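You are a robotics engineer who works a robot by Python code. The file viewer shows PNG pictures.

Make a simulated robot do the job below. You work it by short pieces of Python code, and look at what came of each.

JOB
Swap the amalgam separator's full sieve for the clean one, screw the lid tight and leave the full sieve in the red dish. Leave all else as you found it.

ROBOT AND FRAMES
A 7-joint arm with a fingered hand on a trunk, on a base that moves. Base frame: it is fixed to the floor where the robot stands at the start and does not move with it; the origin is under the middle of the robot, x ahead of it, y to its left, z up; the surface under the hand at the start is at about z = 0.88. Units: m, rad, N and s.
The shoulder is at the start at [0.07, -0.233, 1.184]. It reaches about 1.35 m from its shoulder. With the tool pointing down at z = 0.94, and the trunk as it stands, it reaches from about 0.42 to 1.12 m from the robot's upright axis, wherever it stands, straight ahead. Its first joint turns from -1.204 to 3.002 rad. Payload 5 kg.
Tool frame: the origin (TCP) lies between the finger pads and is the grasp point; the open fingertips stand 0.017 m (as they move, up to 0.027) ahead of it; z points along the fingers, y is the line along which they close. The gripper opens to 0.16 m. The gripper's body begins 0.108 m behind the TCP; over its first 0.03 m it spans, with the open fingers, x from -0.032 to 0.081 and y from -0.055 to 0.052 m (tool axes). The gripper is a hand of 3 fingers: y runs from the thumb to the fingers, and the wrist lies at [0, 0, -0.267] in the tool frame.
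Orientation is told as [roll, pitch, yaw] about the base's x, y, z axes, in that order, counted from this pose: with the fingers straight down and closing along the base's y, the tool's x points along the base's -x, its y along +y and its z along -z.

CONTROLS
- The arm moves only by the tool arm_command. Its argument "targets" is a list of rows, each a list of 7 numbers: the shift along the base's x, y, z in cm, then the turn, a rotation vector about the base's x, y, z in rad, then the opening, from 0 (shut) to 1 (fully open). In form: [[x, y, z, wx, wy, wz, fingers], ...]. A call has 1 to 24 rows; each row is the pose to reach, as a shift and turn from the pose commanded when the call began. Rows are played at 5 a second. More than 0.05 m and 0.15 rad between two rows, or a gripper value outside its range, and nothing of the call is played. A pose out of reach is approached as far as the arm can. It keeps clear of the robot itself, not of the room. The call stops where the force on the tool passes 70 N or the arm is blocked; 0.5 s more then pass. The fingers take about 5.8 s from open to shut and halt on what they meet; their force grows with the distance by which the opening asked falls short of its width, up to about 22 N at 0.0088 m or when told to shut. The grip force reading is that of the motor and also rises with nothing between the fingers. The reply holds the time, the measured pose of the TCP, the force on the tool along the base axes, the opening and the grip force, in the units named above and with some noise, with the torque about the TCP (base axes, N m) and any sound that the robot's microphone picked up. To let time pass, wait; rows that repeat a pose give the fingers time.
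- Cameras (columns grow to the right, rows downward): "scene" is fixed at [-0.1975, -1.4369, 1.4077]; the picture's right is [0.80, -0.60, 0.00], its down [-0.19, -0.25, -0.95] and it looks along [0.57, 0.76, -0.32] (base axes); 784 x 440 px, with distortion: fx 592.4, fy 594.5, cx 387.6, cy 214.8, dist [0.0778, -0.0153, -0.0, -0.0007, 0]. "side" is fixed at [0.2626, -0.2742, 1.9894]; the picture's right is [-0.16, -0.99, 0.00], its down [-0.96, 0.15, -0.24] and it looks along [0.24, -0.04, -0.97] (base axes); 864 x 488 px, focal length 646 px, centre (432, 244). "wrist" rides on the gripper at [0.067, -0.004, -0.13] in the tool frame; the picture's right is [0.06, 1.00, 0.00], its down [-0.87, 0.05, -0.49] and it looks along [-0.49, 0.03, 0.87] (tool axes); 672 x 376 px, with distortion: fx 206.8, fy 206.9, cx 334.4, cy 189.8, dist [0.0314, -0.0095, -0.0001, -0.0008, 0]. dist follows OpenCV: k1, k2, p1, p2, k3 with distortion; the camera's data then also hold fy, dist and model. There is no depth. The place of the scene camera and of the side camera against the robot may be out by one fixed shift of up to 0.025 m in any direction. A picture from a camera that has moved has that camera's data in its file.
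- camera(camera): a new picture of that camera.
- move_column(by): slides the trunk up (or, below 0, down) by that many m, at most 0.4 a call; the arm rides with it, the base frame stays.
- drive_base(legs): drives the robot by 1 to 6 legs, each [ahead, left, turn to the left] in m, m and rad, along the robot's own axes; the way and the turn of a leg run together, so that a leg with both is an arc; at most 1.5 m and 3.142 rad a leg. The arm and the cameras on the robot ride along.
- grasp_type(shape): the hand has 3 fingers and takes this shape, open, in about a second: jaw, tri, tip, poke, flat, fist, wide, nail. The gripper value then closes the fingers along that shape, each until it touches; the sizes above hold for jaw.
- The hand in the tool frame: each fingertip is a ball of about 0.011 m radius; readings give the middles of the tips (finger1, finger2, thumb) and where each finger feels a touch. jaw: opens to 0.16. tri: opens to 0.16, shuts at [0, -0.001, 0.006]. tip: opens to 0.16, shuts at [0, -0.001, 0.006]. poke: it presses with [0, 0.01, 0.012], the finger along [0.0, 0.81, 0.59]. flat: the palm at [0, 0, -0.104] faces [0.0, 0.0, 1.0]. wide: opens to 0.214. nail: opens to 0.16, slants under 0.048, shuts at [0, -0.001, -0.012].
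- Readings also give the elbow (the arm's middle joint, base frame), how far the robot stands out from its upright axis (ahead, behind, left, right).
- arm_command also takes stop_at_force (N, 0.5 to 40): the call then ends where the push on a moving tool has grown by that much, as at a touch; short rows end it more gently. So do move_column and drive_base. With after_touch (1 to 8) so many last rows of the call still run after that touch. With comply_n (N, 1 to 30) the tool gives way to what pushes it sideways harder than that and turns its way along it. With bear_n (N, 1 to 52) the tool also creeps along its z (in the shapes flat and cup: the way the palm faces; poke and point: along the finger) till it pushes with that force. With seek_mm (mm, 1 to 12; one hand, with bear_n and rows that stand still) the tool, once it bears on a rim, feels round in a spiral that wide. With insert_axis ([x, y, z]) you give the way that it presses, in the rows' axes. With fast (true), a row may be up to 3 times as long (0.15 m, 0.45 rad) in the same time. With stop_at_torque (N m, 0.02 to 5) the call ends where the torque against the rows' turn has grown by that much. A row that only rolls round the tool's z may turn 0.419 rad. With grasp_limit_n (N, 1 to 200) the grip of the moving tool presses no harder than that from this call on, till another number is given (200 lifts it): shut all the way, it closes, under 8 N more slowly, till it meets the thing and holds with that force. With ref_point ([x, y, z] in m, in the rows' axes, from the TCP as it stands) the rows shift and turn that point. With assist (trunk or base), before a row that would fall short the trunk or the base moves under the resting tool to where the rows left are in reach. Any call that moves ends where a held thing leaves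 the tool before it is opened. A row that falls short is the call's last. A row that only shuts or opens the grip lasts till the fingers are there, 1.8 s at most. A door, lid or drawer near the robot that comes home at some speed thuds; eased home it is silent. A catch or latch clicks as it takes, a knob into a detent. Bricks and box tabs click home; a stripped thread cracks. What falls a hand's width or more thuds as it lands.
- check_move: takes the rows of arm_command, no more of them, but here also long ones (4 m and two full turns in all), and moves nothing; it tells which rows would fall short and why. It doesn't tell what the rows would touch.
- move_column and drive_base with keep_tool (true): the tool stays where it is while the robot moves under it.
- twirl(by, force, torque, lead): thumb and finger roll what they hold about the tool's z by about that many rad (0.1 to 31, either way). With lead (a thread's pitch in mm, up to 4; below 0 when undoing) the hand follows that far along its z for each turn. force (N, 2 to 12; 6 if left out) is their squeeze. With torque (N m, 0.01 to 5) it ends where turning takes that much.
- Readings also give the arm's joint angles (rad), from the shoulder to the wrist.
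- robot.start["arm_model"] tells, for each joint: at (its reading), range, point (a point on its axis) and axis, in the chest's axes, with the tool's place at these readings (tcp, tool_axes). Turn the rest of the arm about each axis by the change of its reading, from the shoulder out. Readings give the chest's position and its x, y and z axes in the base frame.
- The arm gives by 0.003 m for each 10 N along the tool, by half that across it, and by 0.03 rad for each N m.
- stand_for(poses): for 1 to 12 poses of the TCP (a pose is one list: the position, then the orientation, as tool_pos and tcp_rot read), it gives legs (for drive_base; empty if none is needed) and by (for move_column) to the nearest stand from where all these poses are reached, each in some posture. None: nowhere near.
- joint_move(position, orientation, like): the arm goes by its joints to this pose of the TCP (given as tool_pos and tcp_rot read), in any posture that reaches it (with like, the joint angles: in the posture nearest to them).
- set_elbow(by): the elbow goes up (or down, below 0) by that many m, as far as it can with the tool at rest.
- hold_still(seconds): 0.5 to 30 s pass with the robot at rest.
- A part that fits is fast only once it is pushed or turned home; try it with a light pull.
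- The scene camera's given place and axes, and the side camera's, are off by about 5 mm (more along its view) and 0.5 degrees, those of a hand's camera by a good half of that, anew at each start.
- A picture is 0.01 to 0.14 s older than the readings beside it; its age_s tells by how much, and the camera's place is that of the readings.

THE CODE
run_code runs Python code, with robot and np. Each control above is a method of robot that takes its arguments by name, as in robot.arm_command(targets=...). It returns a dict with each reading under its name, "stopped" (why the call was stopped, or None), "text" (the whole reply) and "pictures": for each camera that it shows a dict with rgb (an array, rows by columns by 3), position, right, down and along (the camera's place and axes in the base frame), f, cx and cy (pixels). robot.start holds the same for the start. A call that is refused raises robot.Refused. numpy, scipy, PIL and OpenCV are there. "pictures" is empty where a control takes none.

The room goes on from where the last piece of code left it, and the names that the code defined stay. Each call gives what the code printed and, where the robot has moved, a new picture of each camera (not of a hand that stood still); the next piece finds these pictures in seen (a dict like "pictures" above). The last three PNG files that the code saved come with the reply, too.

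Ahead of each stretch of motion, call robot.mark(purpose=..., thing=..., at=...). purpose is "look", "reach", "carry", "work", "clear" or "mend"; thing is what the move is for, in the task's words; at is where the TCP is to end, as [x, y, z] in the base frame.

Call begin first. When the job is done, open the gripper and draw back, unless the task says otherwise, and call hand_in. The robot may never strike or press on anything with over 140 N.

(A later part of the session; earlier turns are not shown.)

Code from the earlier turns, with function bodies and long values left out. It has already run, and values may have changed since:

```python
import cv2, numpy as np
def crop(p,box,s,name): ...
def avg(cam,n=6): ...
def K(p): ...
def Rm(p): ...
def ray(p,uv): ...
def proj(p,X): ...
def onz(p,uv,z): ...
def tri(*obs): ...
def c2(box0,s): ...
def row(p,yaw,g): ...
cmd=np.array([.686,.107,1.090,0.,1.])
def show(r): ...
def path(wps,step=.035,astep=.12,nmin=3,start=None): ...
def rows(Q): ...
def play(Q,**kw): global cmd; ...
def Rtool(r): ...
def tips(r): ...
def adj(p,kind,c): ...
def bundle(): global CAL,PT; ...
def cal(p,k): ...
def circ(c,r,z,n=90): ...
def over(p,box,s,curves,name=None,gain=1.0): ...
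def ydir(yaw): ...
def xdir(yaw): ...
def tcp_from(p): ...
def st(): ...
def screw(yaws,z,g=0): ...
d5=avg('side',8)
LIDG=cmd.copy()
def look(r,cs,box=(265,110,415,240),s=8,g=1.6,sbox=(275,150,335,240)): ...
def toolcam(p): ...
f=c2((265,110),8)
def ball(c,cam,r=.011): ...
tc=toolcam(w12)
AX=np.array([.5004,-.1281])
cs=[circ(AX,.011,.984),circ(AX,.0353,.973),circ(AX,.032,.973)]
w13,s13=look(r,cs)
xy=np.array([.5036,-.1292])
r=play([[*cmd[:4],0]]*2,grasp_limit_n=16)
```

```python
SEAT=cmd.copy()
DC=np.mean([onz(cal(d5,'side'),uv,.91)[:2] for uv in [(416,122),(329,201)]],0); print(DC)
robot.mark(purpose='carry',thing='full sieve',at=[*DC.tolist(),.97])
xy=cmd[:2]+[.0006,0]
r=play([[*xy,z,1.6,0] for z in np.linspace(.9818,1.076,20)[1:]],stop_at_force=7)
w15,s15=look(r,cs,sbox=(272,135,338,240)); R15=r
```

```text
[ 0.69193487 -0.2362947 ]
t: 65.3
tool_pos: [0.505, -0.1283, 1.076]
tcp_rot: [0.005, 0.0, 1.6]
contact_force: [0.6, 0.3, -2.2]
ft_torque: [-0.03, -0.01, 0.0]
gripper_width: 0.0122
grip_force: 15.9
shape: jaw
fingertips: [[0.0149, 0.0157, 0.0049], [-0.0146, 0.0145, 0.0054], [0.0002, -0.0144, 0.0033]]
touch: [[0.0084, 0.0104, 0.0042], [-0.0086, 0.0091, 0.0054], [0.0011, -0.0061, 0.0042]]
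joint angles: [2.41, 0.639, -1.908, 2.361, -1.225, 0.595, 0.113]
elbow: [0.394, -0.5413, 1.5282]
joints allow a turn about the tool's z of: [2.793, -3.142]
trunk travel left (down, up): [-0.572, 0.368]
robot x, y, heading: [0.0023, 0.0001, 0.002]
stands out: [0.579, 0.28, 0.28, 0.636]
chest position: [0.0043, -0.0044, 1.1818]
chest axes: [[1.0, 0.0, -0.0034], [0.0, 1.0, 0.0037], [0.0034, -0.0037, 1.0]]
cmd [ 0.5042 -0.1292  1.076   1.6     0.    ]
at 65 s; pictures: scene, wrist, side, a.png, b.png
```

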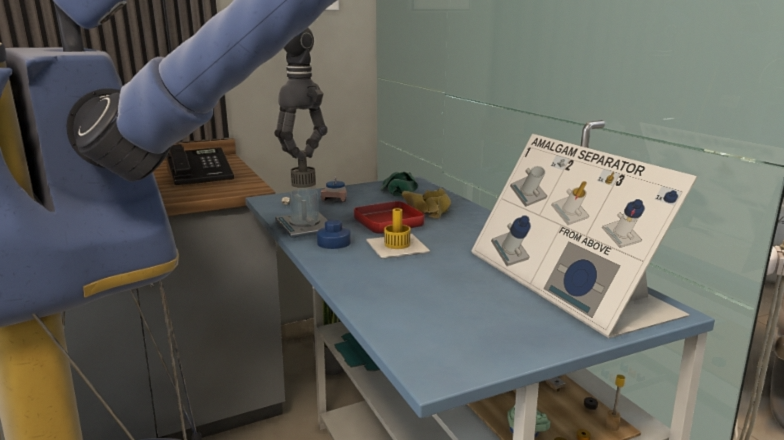

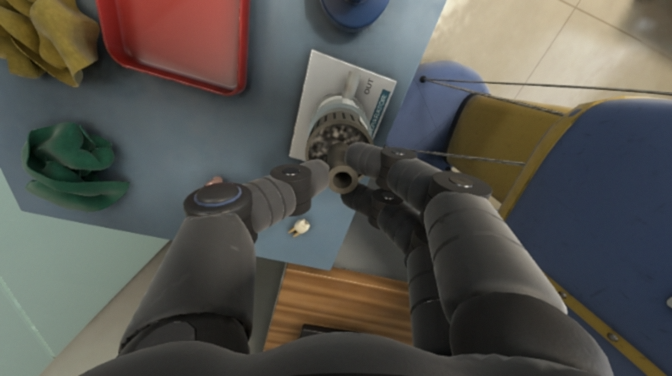

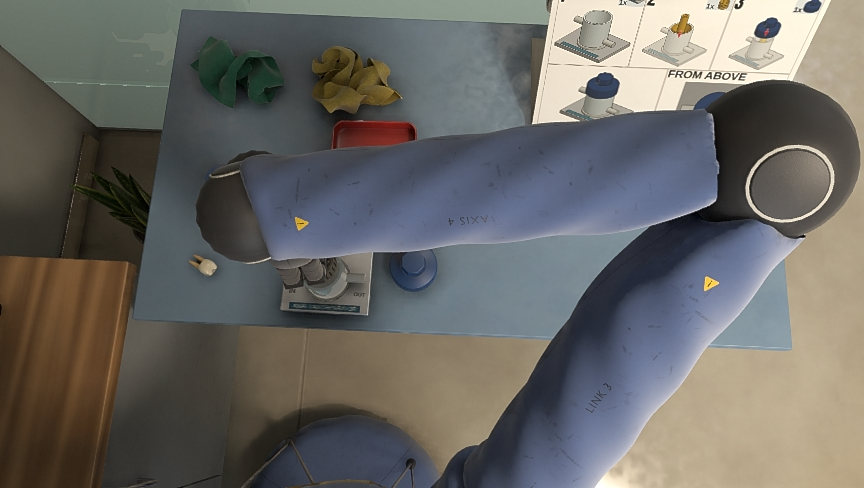

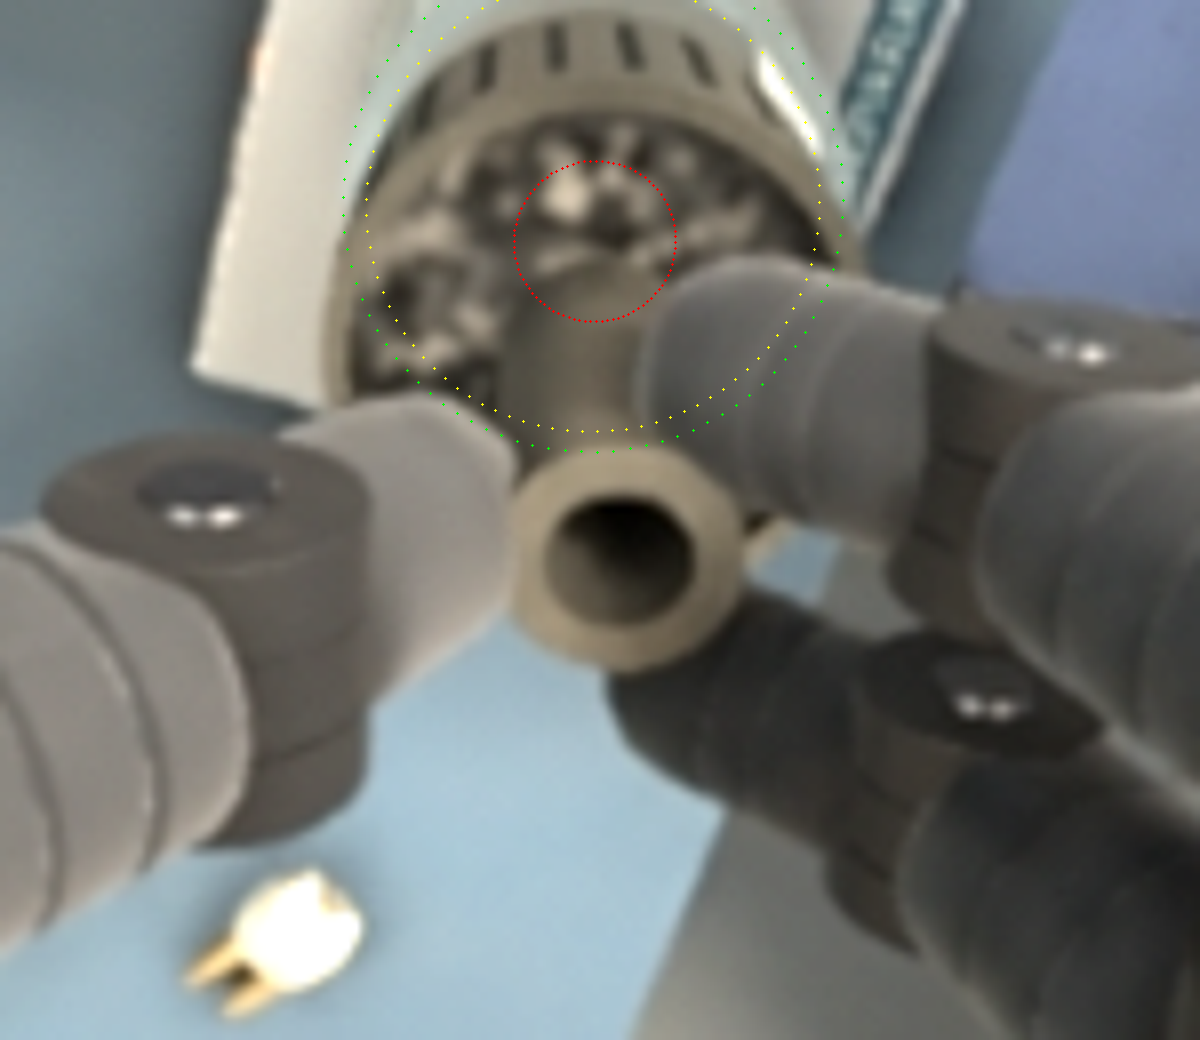

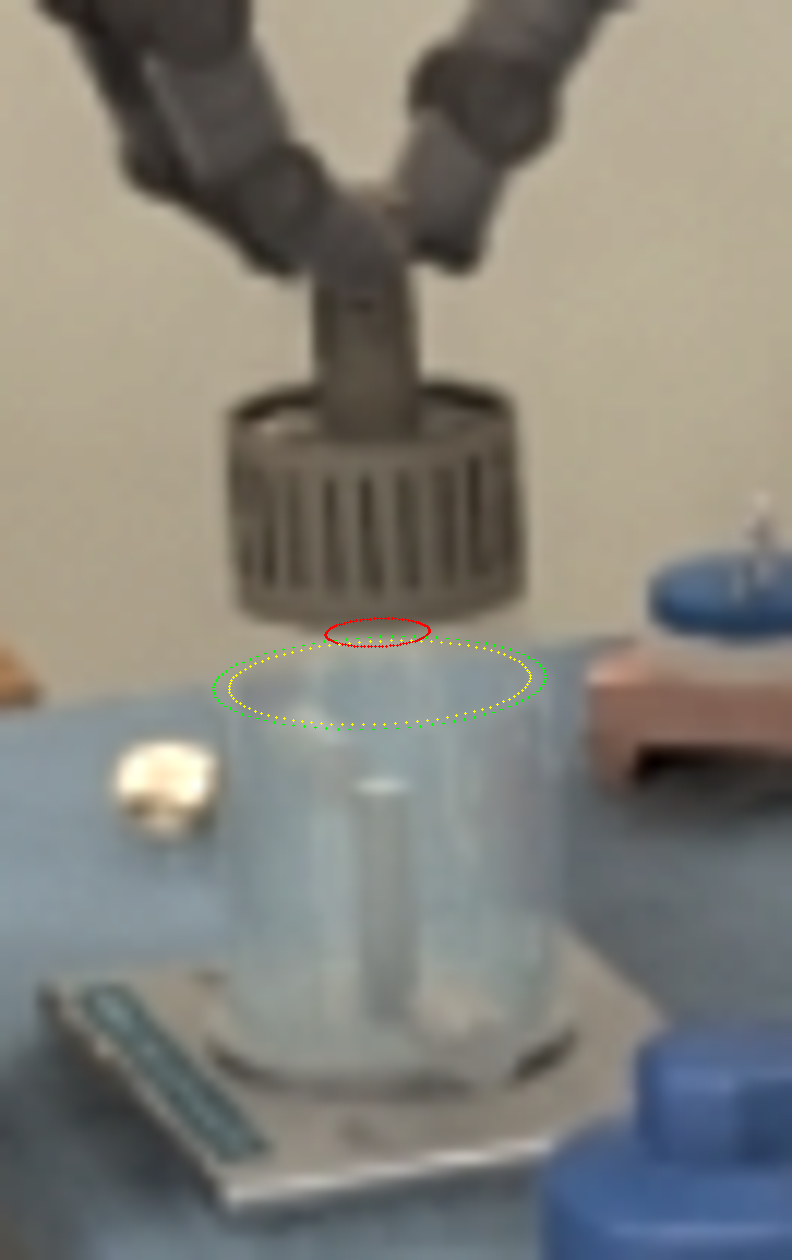

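```python
xy=DC-.004*ydir(1.6)
robot.mark(purpose='carry',thing='full sieve',at=[*xy.tolist(),.97])
Q=path([[.58,-.172,1.076,1.6,0],[.672,-.223,1.04,1.6,0],[*xy,1.003,1.6,0],[*xy,.982,1.6,0]],step=.022)
r=play(Q)
assert r['stopped'] is None
r=play([[*xy,z,1.6,0] for z in np.arange(.979,.961,-.002)],stop_at_force=3)
```

```text
t: 68.7
tool_pos: [0.6971, -0.2353, 0.9808]
tcp_rot: [0.005, 0.002, 1.6]
contact_force: [-0.1, 0.7, -2.2]
ft_torque: [0.01, 0.0, 0.0]
gripper_width: 0.0118
grip_force: 16.3
shape: jaw
fingertips: [[0.0151, 0.0157, 0.0063], [-0.0146, 0.0145, 0.0054], [0.0002, -0.0144, 0.0033]]
touch: [[0.0101, 0.0099, 0.006], [-0.0094, 0.0088, 0.0049], [0.001, -0.0059, 0.0042]]
joint angles: [2.264, 0.677, -2.189, 2.002, -1.222, 0.412, -0.367]
elbow: [0.4348, -0.5609, 1.4593]
joints allow a turn about the tool's z of: [3.316, -2.618]
trunk travel left (down, up): [-0.572, 0.368]
robot x, y, heading: [0.0023, 0.0001, 0.002]
stands out: [0.769, 0.28, 0.28, 0.663]
chest position: [0.0052, -0.0043, 1.1821]
chest axes: [[1.0, 0.0, -0.0044], [0.0, 1.0, 0.0041], [0.0044, -0.0041, 1.0]]
cmd [ 0.6959 -0.2362  0.982   1.6     0.    ]
t: 70.9
tool_pos: [0.6947, -0.2349, 0.9698]
tcp_rot: [0.005, 0.002, 1.6]
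contact_force: [0.1, 0.2, -0.1]
ft_torque: [0.01, -0.02, 0.0]
gripper_width: 0.0119
grip_force: 16.3
shape: jaw
fingertips: [[0.0151, 0.0157, 0.0063], [-0.015, 0.0155, 0.0045], [0.0002, -0.0144, 0.0033]]
touch: [[0.0084, 0.0095, 0.0063], [-0.0082, 0.0088, 0.0054], [0.0007, -0.0065, 0.004]]
joint angles: [2.246, 0.679, -2.189, 2.007, -1.215, 0.391, -0.361]
elbow: [0.4391, -0.5641, 1.4498]
joints allow a turn about the tool's z of: [3.316, -2.618]
trunk travel left (down, up): [-0.572, 0.368]
robot x, y, heading: [0.0023, 0.0001, 0.002]
stands out: [0.768, 0.28, 0.28, 0.665]
chest position: [0.0051, -0.0042, 1.1821]
chest axes: [[1.0, 0.0, -0.0043], [0.0, 1.0, 0.004], [0.0043, -0.004, 1.0]]
stopped in row 8: the force on the tool changed by as much as was asked; the commanded pose now lies on the row's line, as far along as the tool got
!! cmd must be re-synced
cmd [ 0.6947 -0.2349  0.9698  1.6     0.    ]
at 71 s; pictures: scene, wrist, side
```

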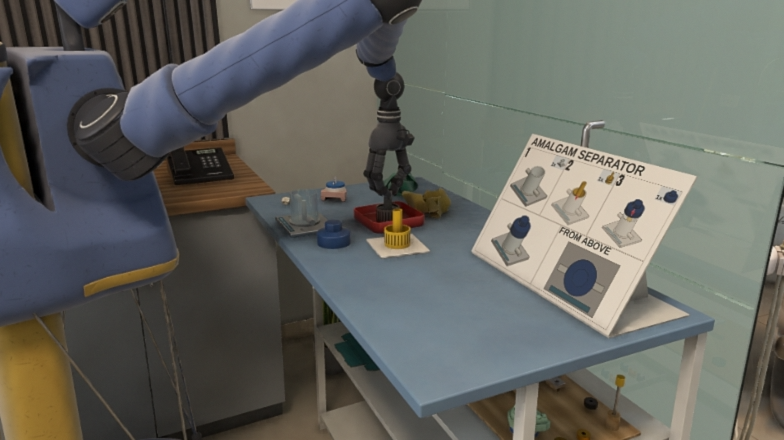

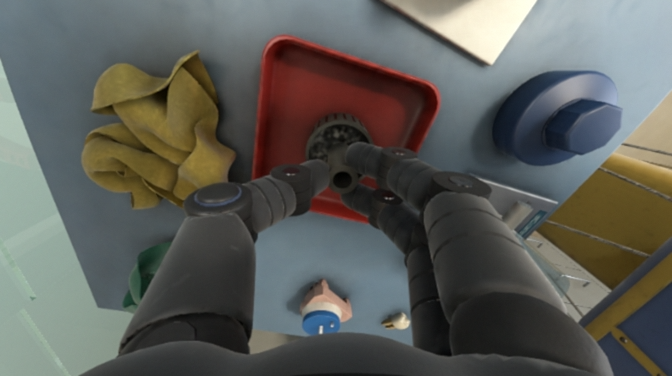

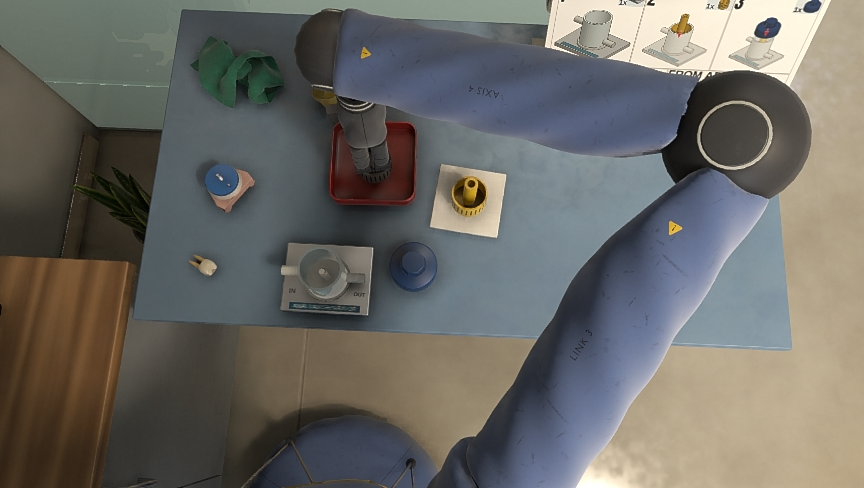

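```python
d6=avg('side',8); s6=avg('scene',6); wD=avg('wrist',3)
SV=PT['stem'][:2]; LC=LIDG[:2]+.002*ydir(1.6)
cs2=[circ(SV,.011,.973),circ(SV,.0305,.925),circ(LC,.019,.934),circ(LC,.0395,.911)]
over(cal(d6,'side'),(425,160,515,245),13,cs2,'a.png',1.1)
over(cal(d6,'side'),(285,230,450,310),9,cs2+cs+[circ(AX,.005,.951)],'b.png',1.3)
over(cal(s6,'scene'),(275,180,435,265),9,cs2+[circ(AX,.005,.951)],'c.png',1.4);
```

```text
at 71 s; pictures: a.png, b.png, c.png
```

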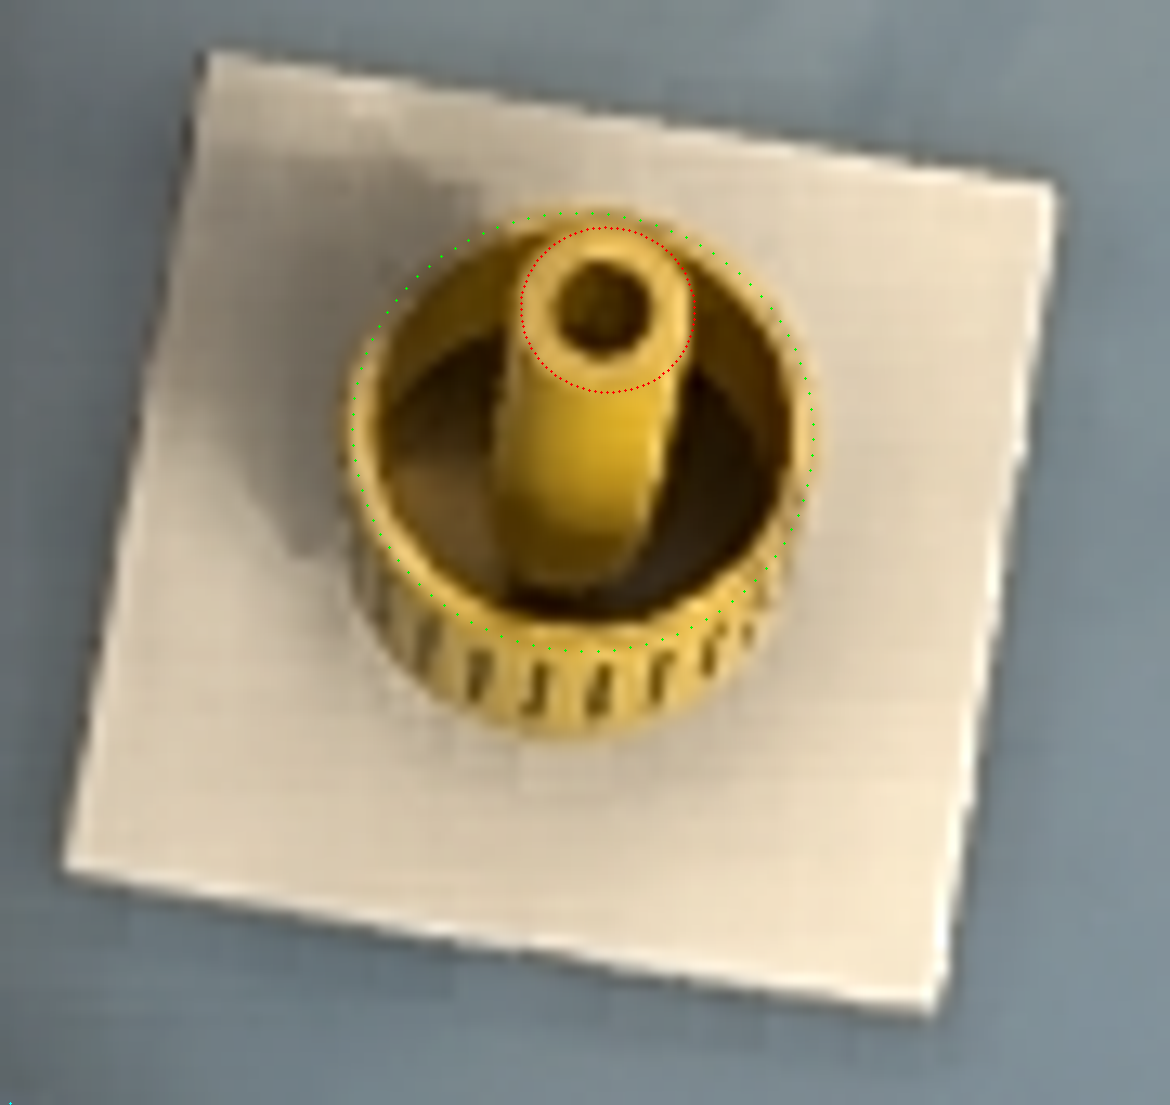

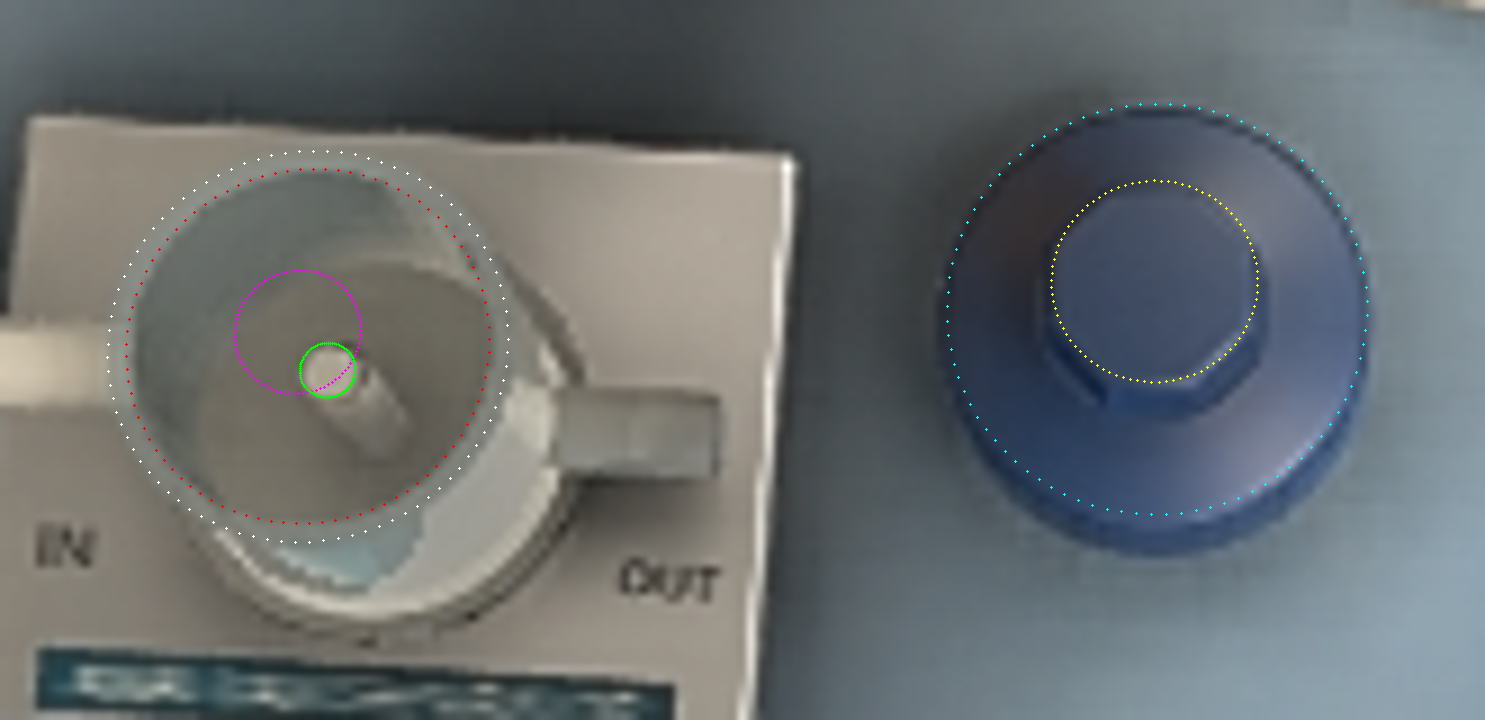

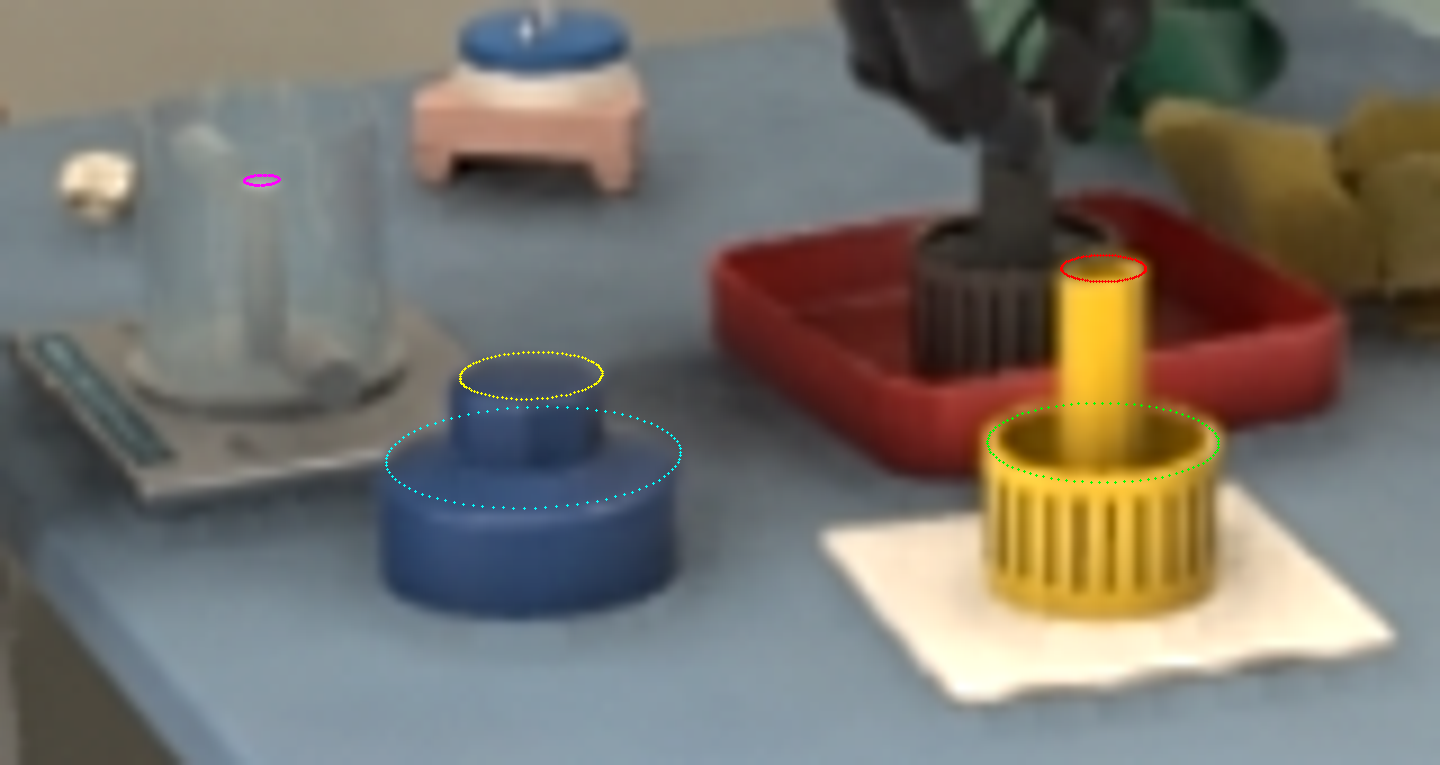

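```python
cmd[:3]=[.6955,-.2353,.9698]
robot.mark(purpose='clear',thing='full sieve',at=[*cmd[:2].tolist(),1.005])
r=play([[*cmd[:4],.22]])
SV=np.array([.6033,-.3917]); xy=SV-.003*ydir(1.6)
robot.mark(purpose='reach',thing='clean sieve',at=[*xy.tolist(),.972])
Q=path([[*cmd[:2],.995,1.6,.23],[.68,-.265,1.018,1.6,.24],[.622,-.365,1.022,1.6,.24],[*xy,1.0,1.6,.24],[*xy,.973,1.6,.22]],step=.02)
print(Q.round(3))
r=play(Q)
w16,s16=look(r,cs2[:2],g=1.1,sbox=(365,175,430,260)); R16=r
```

```text
t: 72.1
tool_pos: [0.6947, -0.2349, 0.9701]
tcp_rot: [0.005, 0.002, 1.6]
contact_force: [0.1, -0.6, 0.8]
mean force: [-0.17, 0.05, -0.26]
ft_torque: [-0.05, 0.0, 0.0]
gripper_width: 0.036
grip_force: 0.0
shape: jaw
fingertips: [[0.0153, 0.0277, 0.0066], [-0.0157, 0.0267, 0.0067], [0.0001, -0.029, 0.0036]]
joint angles: [2.246, 0.679, -2.189, 2.007, -1.215, 0.393, -0.361]
elbow: [0.4391, -0.5641, 1.4498]
joints allow a turn about the tool's z of: [3.316, -2.618]
trunk travel left (down, up): [-0.572, 0.368]
robot x, y, heading: [0.0023, 0.0001, 0.002]
stands out: [0.777, 0.28, 0.28, 0.665]
chest position: [0.005, -0.0042, 1.1821]
chest axes: [[1.0, 0.0, -0.0042], [0.0, 1.0, 0.004], [0.0042, -0.004, 1.0]]
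cmd [ 0.6955 -0.2353  0.9698  1.6     0.22  ]
[[ 0.696 -0.235  0.976  1.6    0.223]
 [ 0.696 -0.235  0.991  1.6    0.228]
 [ 0.692 -0.242  1.007  1.6    0.235]
 [ 0.684 -0.257  1.016  1.6    0.239]
 [ 0.675 -0.274  1.019  1.6    0.24 ]
 [ 0.666 -0.29   1.02   1.6    0.24 ]
 [ 0.656 -0.307  1.021  1.6    0.24 ]
 [ 0.647 -0.323  1.021  1.6    0.24 ]
 [ 0.637 -0.339  1.022  1.6    0.24 ]
 [ 0.627 -0.356  1.022  1.6    0.24 ]
 [ 0.618 -0.372  1.02   1.6    0.24 ]
 [ 0.61  -0.386  1.011  1.6    0.24 ]
 [ 0.606 -0.392  0.994  1.6    0.238]
 [ 0.606 -0.392  0.98   1.6    0.226]
 [ 0.606 -0.392  0.973  1.6    0.22 ]]
t: 75.6
tool_pos: [0.607, -0.3922, 0.9722]
tcp_rot: [0.003, -0.002, 1.6]
contact_force: [-0.4, 0.7, -0.3]
ft_torque: [-0.01, 0.0, 0.02]
gripper_width: 0.0338
grip_force: 0.0
shape: jaw
fingertips: [[0.0151, 0.0264, 0.0059], [-0.015, 0.0279, 0.0056], [0.0, -0.0293, 0.0053]]
joint angles: [2.405, 1.004, -2.3, 2.164, -1.351, 0.342, -0.559]
elbow: [0.3084, -0.6923, 1.4079]
joints allow a turn about the tool's z of: [3.491, -2.443]
trunk travel left (down, up): [-0.572, 0.368]
robot x, y, heading: [0.0023, 0.0001, 0.002]
stands out: [0.687, 0.28, 0.28, 0.796]
chest position: [0.0039, -0.0073, 1.1825]
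chest axes: [[1.0, -0.0001, -0.0033], [0.0001, 1.0, 0.0051], [0.0033, -0.0051, 1.0]]
cmd [ 0.6063 -0.3916  0.973   1.6     0.22  ]
at 76 s; pictures: scene, wrist, side, a.png, b.png
```

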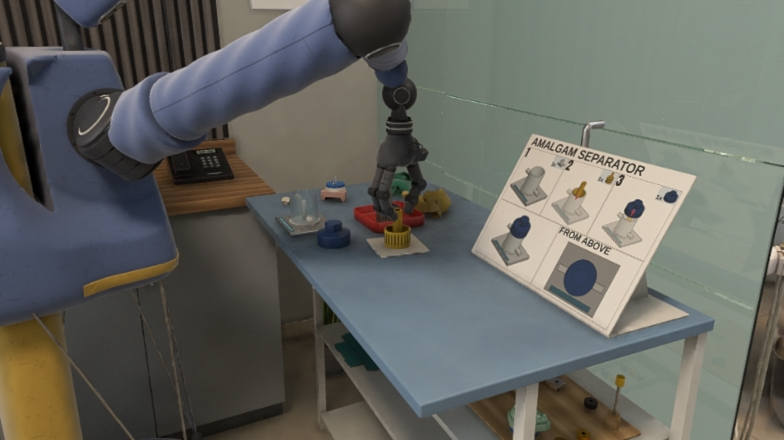

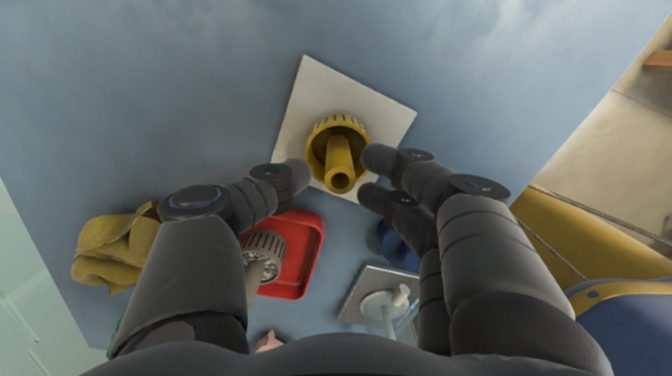

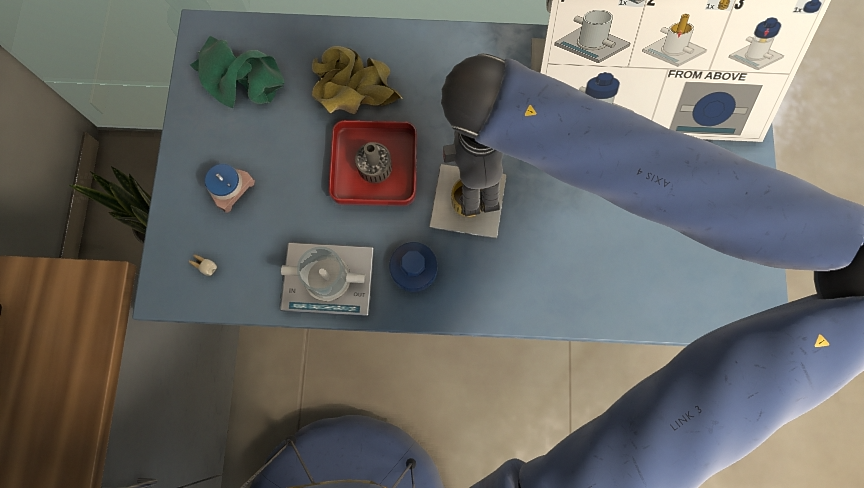

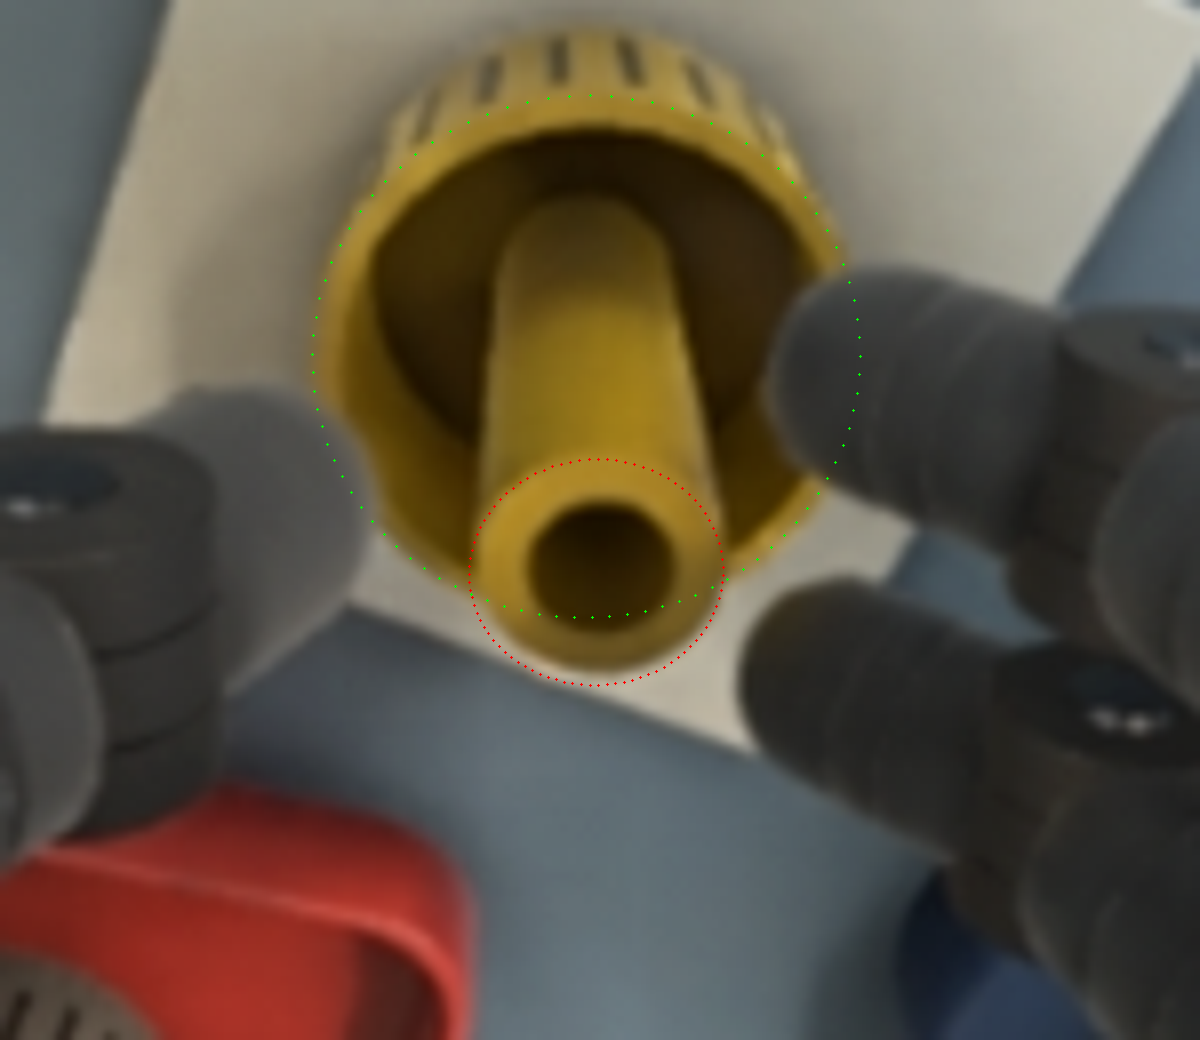

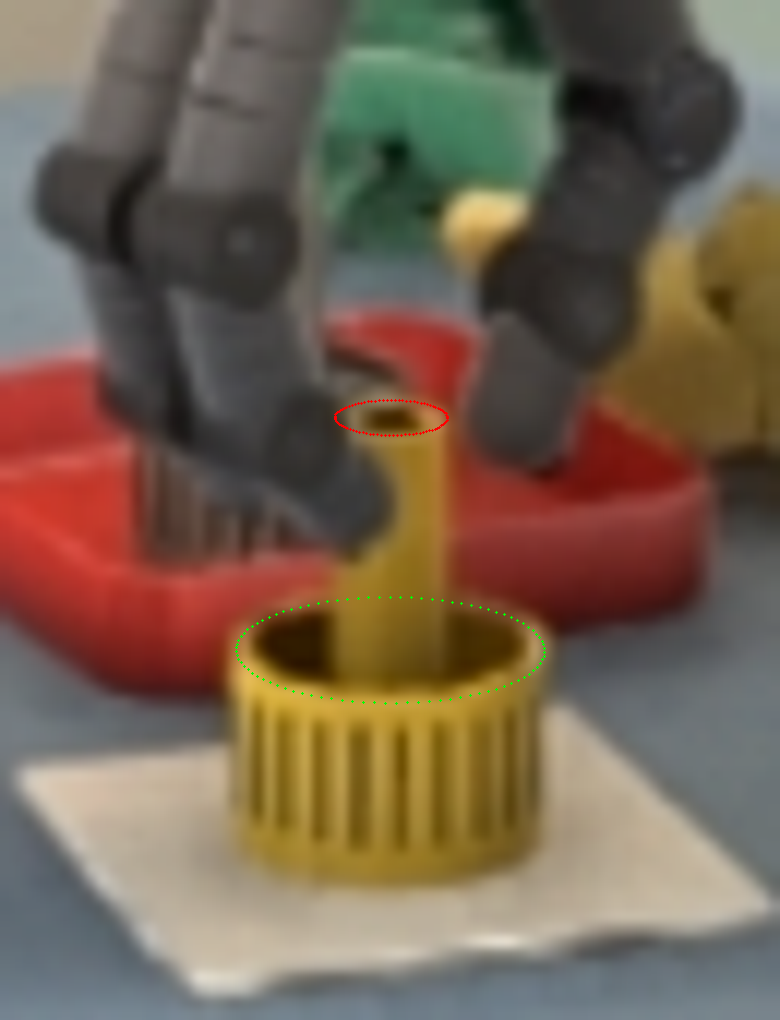

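```python
robot.mark(purpose='reach',thing='clean sieve',at=cmd[:3].tolist())
r=play([[*cmd[:4],0]]*3,grasp_limit_n=16)
w17,s17=look(r,cs2[:2],g=1.1,sbox=(365,175,430,260)); R17=r
```

```text
t: 77.5
tool_pos: [0.6065, -0.392, 0.9717]
tcp_rot: [0.003, -0.002, 1.6]
contact_force: [0.2, -0.4, 0.4]
mean force: [-0.06, 0.02, 0.1]
ft_torque: [-0.03, -0.02, 0.01]
gripper_width: 0.0076
grip_force: 11.1
shape: jaw
fingertips: [[0.0144, 0.0132, 0.0055], [-0.0154, 0.0143, 0.007], [0.0001, -0.0158, 0.0053]]
touch: [[0.0088, 0.0075, 0.0062], [-0.0098, 0.0078, 0.0078], [0.0004, -0.0068, 0.0046]]
joint angles: [2.405, 1.005, -2.3, 2.166, -1.351, 0.342, -0.559]
elbow: [0.3076, -0.6919, 1.4053]
joints allow a turn about the tool's z of: [3.491, -2.443]
trunk travel left (down, up): [-0.572, 0.368]
robot x, y, heading: [0.0023, 0.0001, 0.002]
stands out: [0.678, 0.28, 0.28, 0.796]
chest position: [0.004, -0.0073, 1.1825]
chest axes: [[1.0, 0.0, -0.0033], [0.0, 1.0, 0.005], [0.0033, -0.005, 1.0]]
cmd [ 0.6063 -0.3916  0.973   1.6     0.    ]
at 78 s; pictures: scene, wrist, side, a.png, b.png
```

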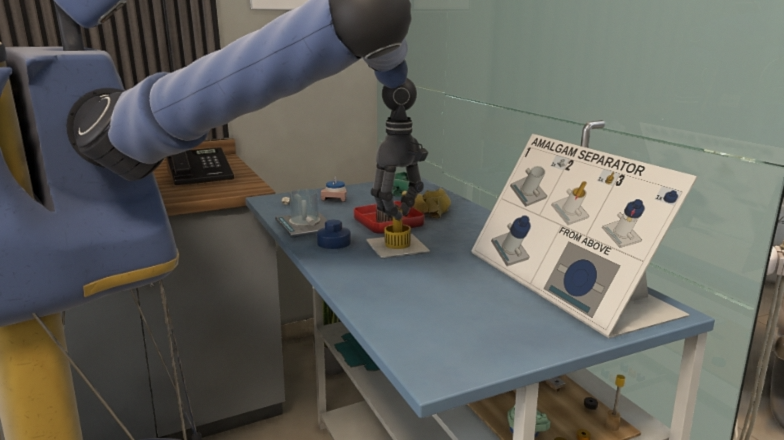

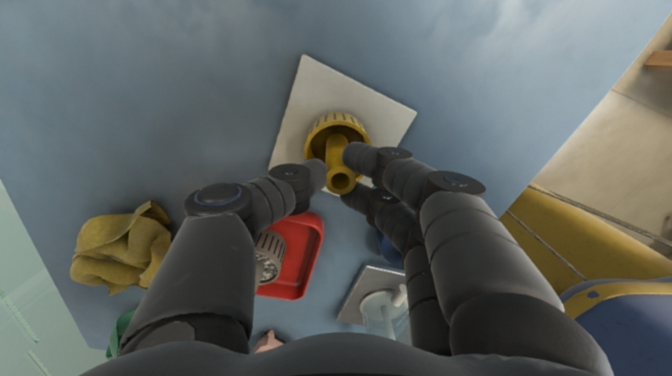

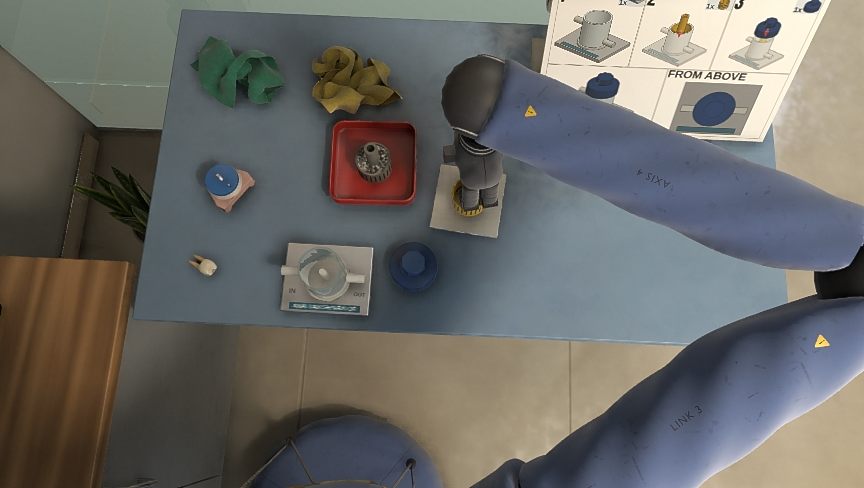

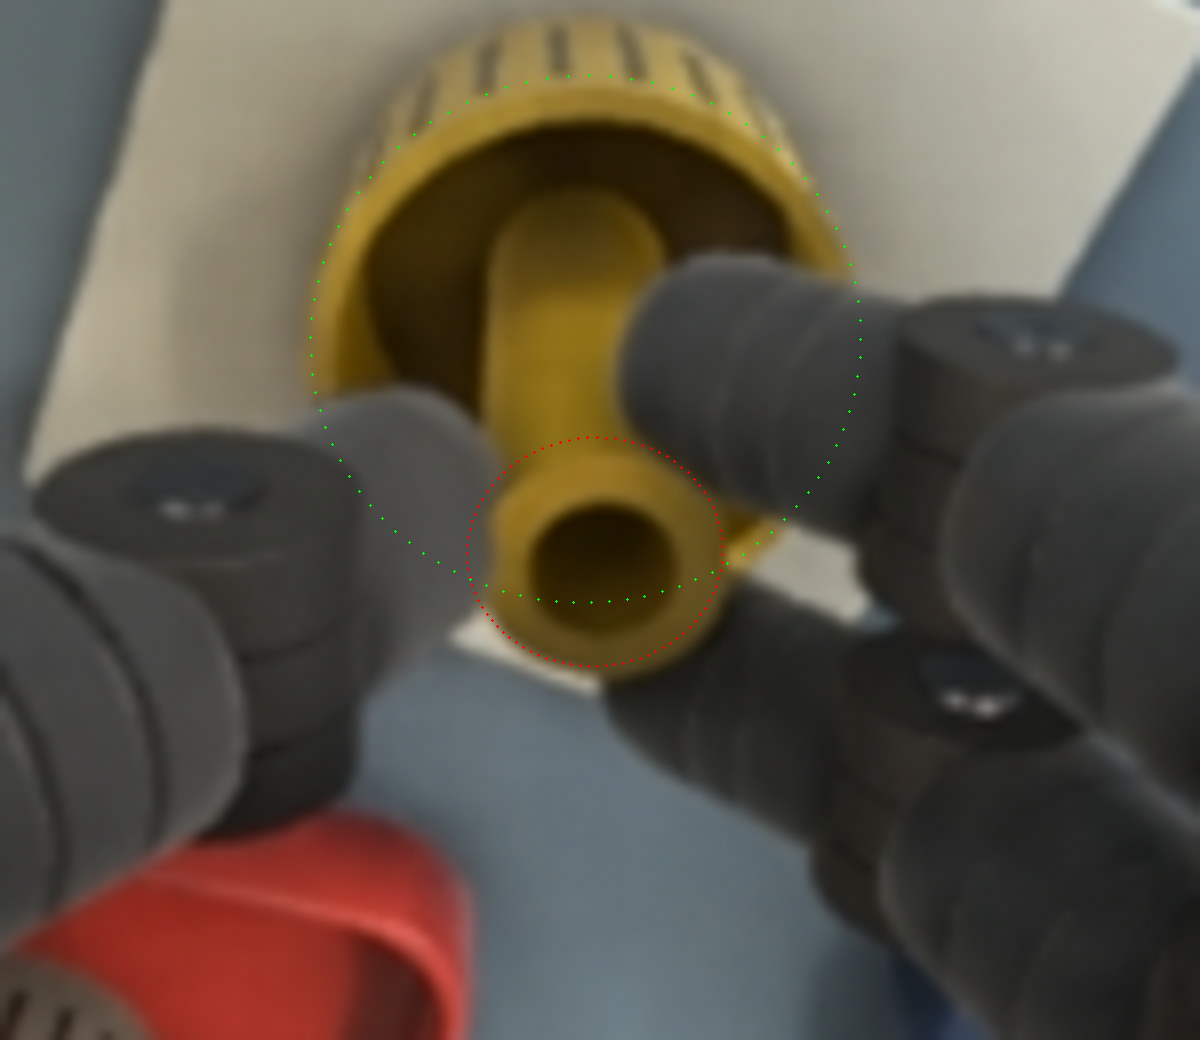

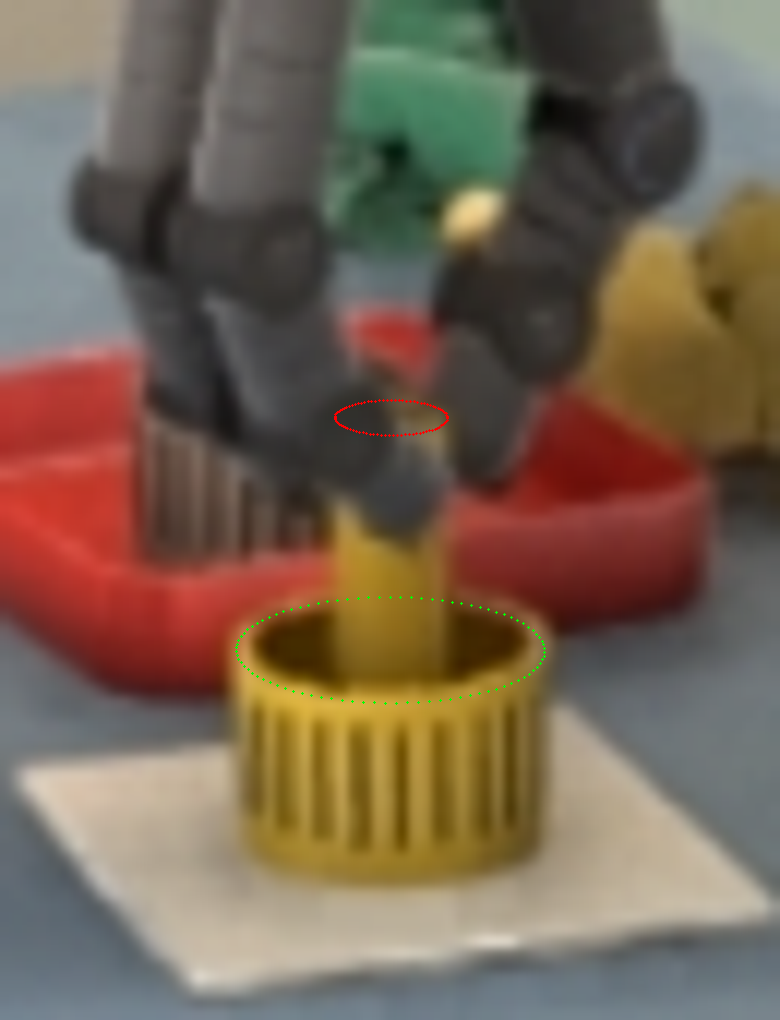

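```python
xy=AX-.0025*ydir(1.6)
robot.mark(purpose='carry',thing='clean sieve',at=[*xy.tolist(),.982])
Q=path([[*cmd[:2],.995,1.6,0],[.585,-.335,1.06,1.6,0],[.528,-.19,1.088,1.6,0],[*xy,1.078,1.6,0],[*xy,1.069,1.6,0]],step=.02)
print(Q.round(3))
r=play(Q)
cs=[circ(AX,.0353,.973),circ(AX,.032,.973)]
w18,s18=look(r,cs,box=(280,85,400,205),s=9,g=1.1,sbox=(272,135,338,240)); R18=r
```

```text
[[ 0.606 -0.392  0.98   1.6    0.   ]
 [ 0.606 -0.392  0.994  1.6    0.   ]
 [ 0.605 -0.387  1.013  1.6    0.   ]
 [ 0.601 -0.376  1.028  1.6    0.   ]
 [ 0.596 -0.363  1.042  1.6    0.   ]
 [ 0.59  -0.349  1.053  1.6    0.   ]
 [ 0.584 -0.332  1.061  1.6    0.   ]
 [ 0.577 -0.315  1.067  1.6    0.   ]
 [ 0.571 -0.298  1.072  1.6    0.   ]
 [ 0.564 -0.28   1.077  1.6    0.   ]
 [ 0.557 -0.263  1.081  1.6    0.   ]
 [ 0.55  -0.245  1.084  1.6    0.   ]
 [ 0.543 -0.227  1.086  1.6    0.   ]
 [ 0.536 -0.209  1.087  1.6    0.   ]
 [ 0.528 -0.191  1.088  1.6    0.   ]
 [ 0.521 -0.173  1.088  1.6    0.   ]
 [ 0.514 -0.155  1.086  1.6    0.   ]
 [ 0.507 -0.138  1.083  1.6    0.   ]
 [ 0.503 -0.128  1.076  1.6    0.   ]
 [ 0.503 -0.128  1.069  1.6    0.   ]]
t: 82.1
tool_pos: [0.5058, -0.1284, 1.0687]
tcp_rot: [0.0, -0.001, 1.598]
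contact_force: [0.4, -0.4, 0.0]
ft_torque: [-0.01, 0.02, 0.01]
gripper_width: 0.0075
grip_force: 11.3
shape: jaw
fingertips: [[0.0144, 0.0132, 0.0055], [-0.0154, 0.0143, 0.007], [0.0001, -0.0158, 0.0053]]
touch: [[0.0089, 0.0074, 0.0065], [-0.0098, 0.0077, 0.0063], [0.0004, -0.0069, 0.0046]]
joint angles: [2.452, 0.625, -1.983, 2.374, -1.155, 0.579, 0.126]
elbow: [0.3835, -0.5331, 1.5411]
joints allow a turn about the tool's z of: [2.793, -3.142]
trunk travel left (down, up): [-0.572, 0.368]
robot x, y, heading: [0.0023, 0.0001, 0.002]
stands out: [0.577, 0.28, 0.28, 0.631]
chest position: [0.0029, -0.0051, 1.1815]
chest axes: [[1.0, 0.0001, -0.0032], [-0.0001, 1.0, 0.0036], [0.0032, -0.0036, 1.0]]
cmd [ 0.5029 -0.128   1.069   1.6     0.    ]
at 82 s; pictures: scene, wrist, side, a.png, b.png
```

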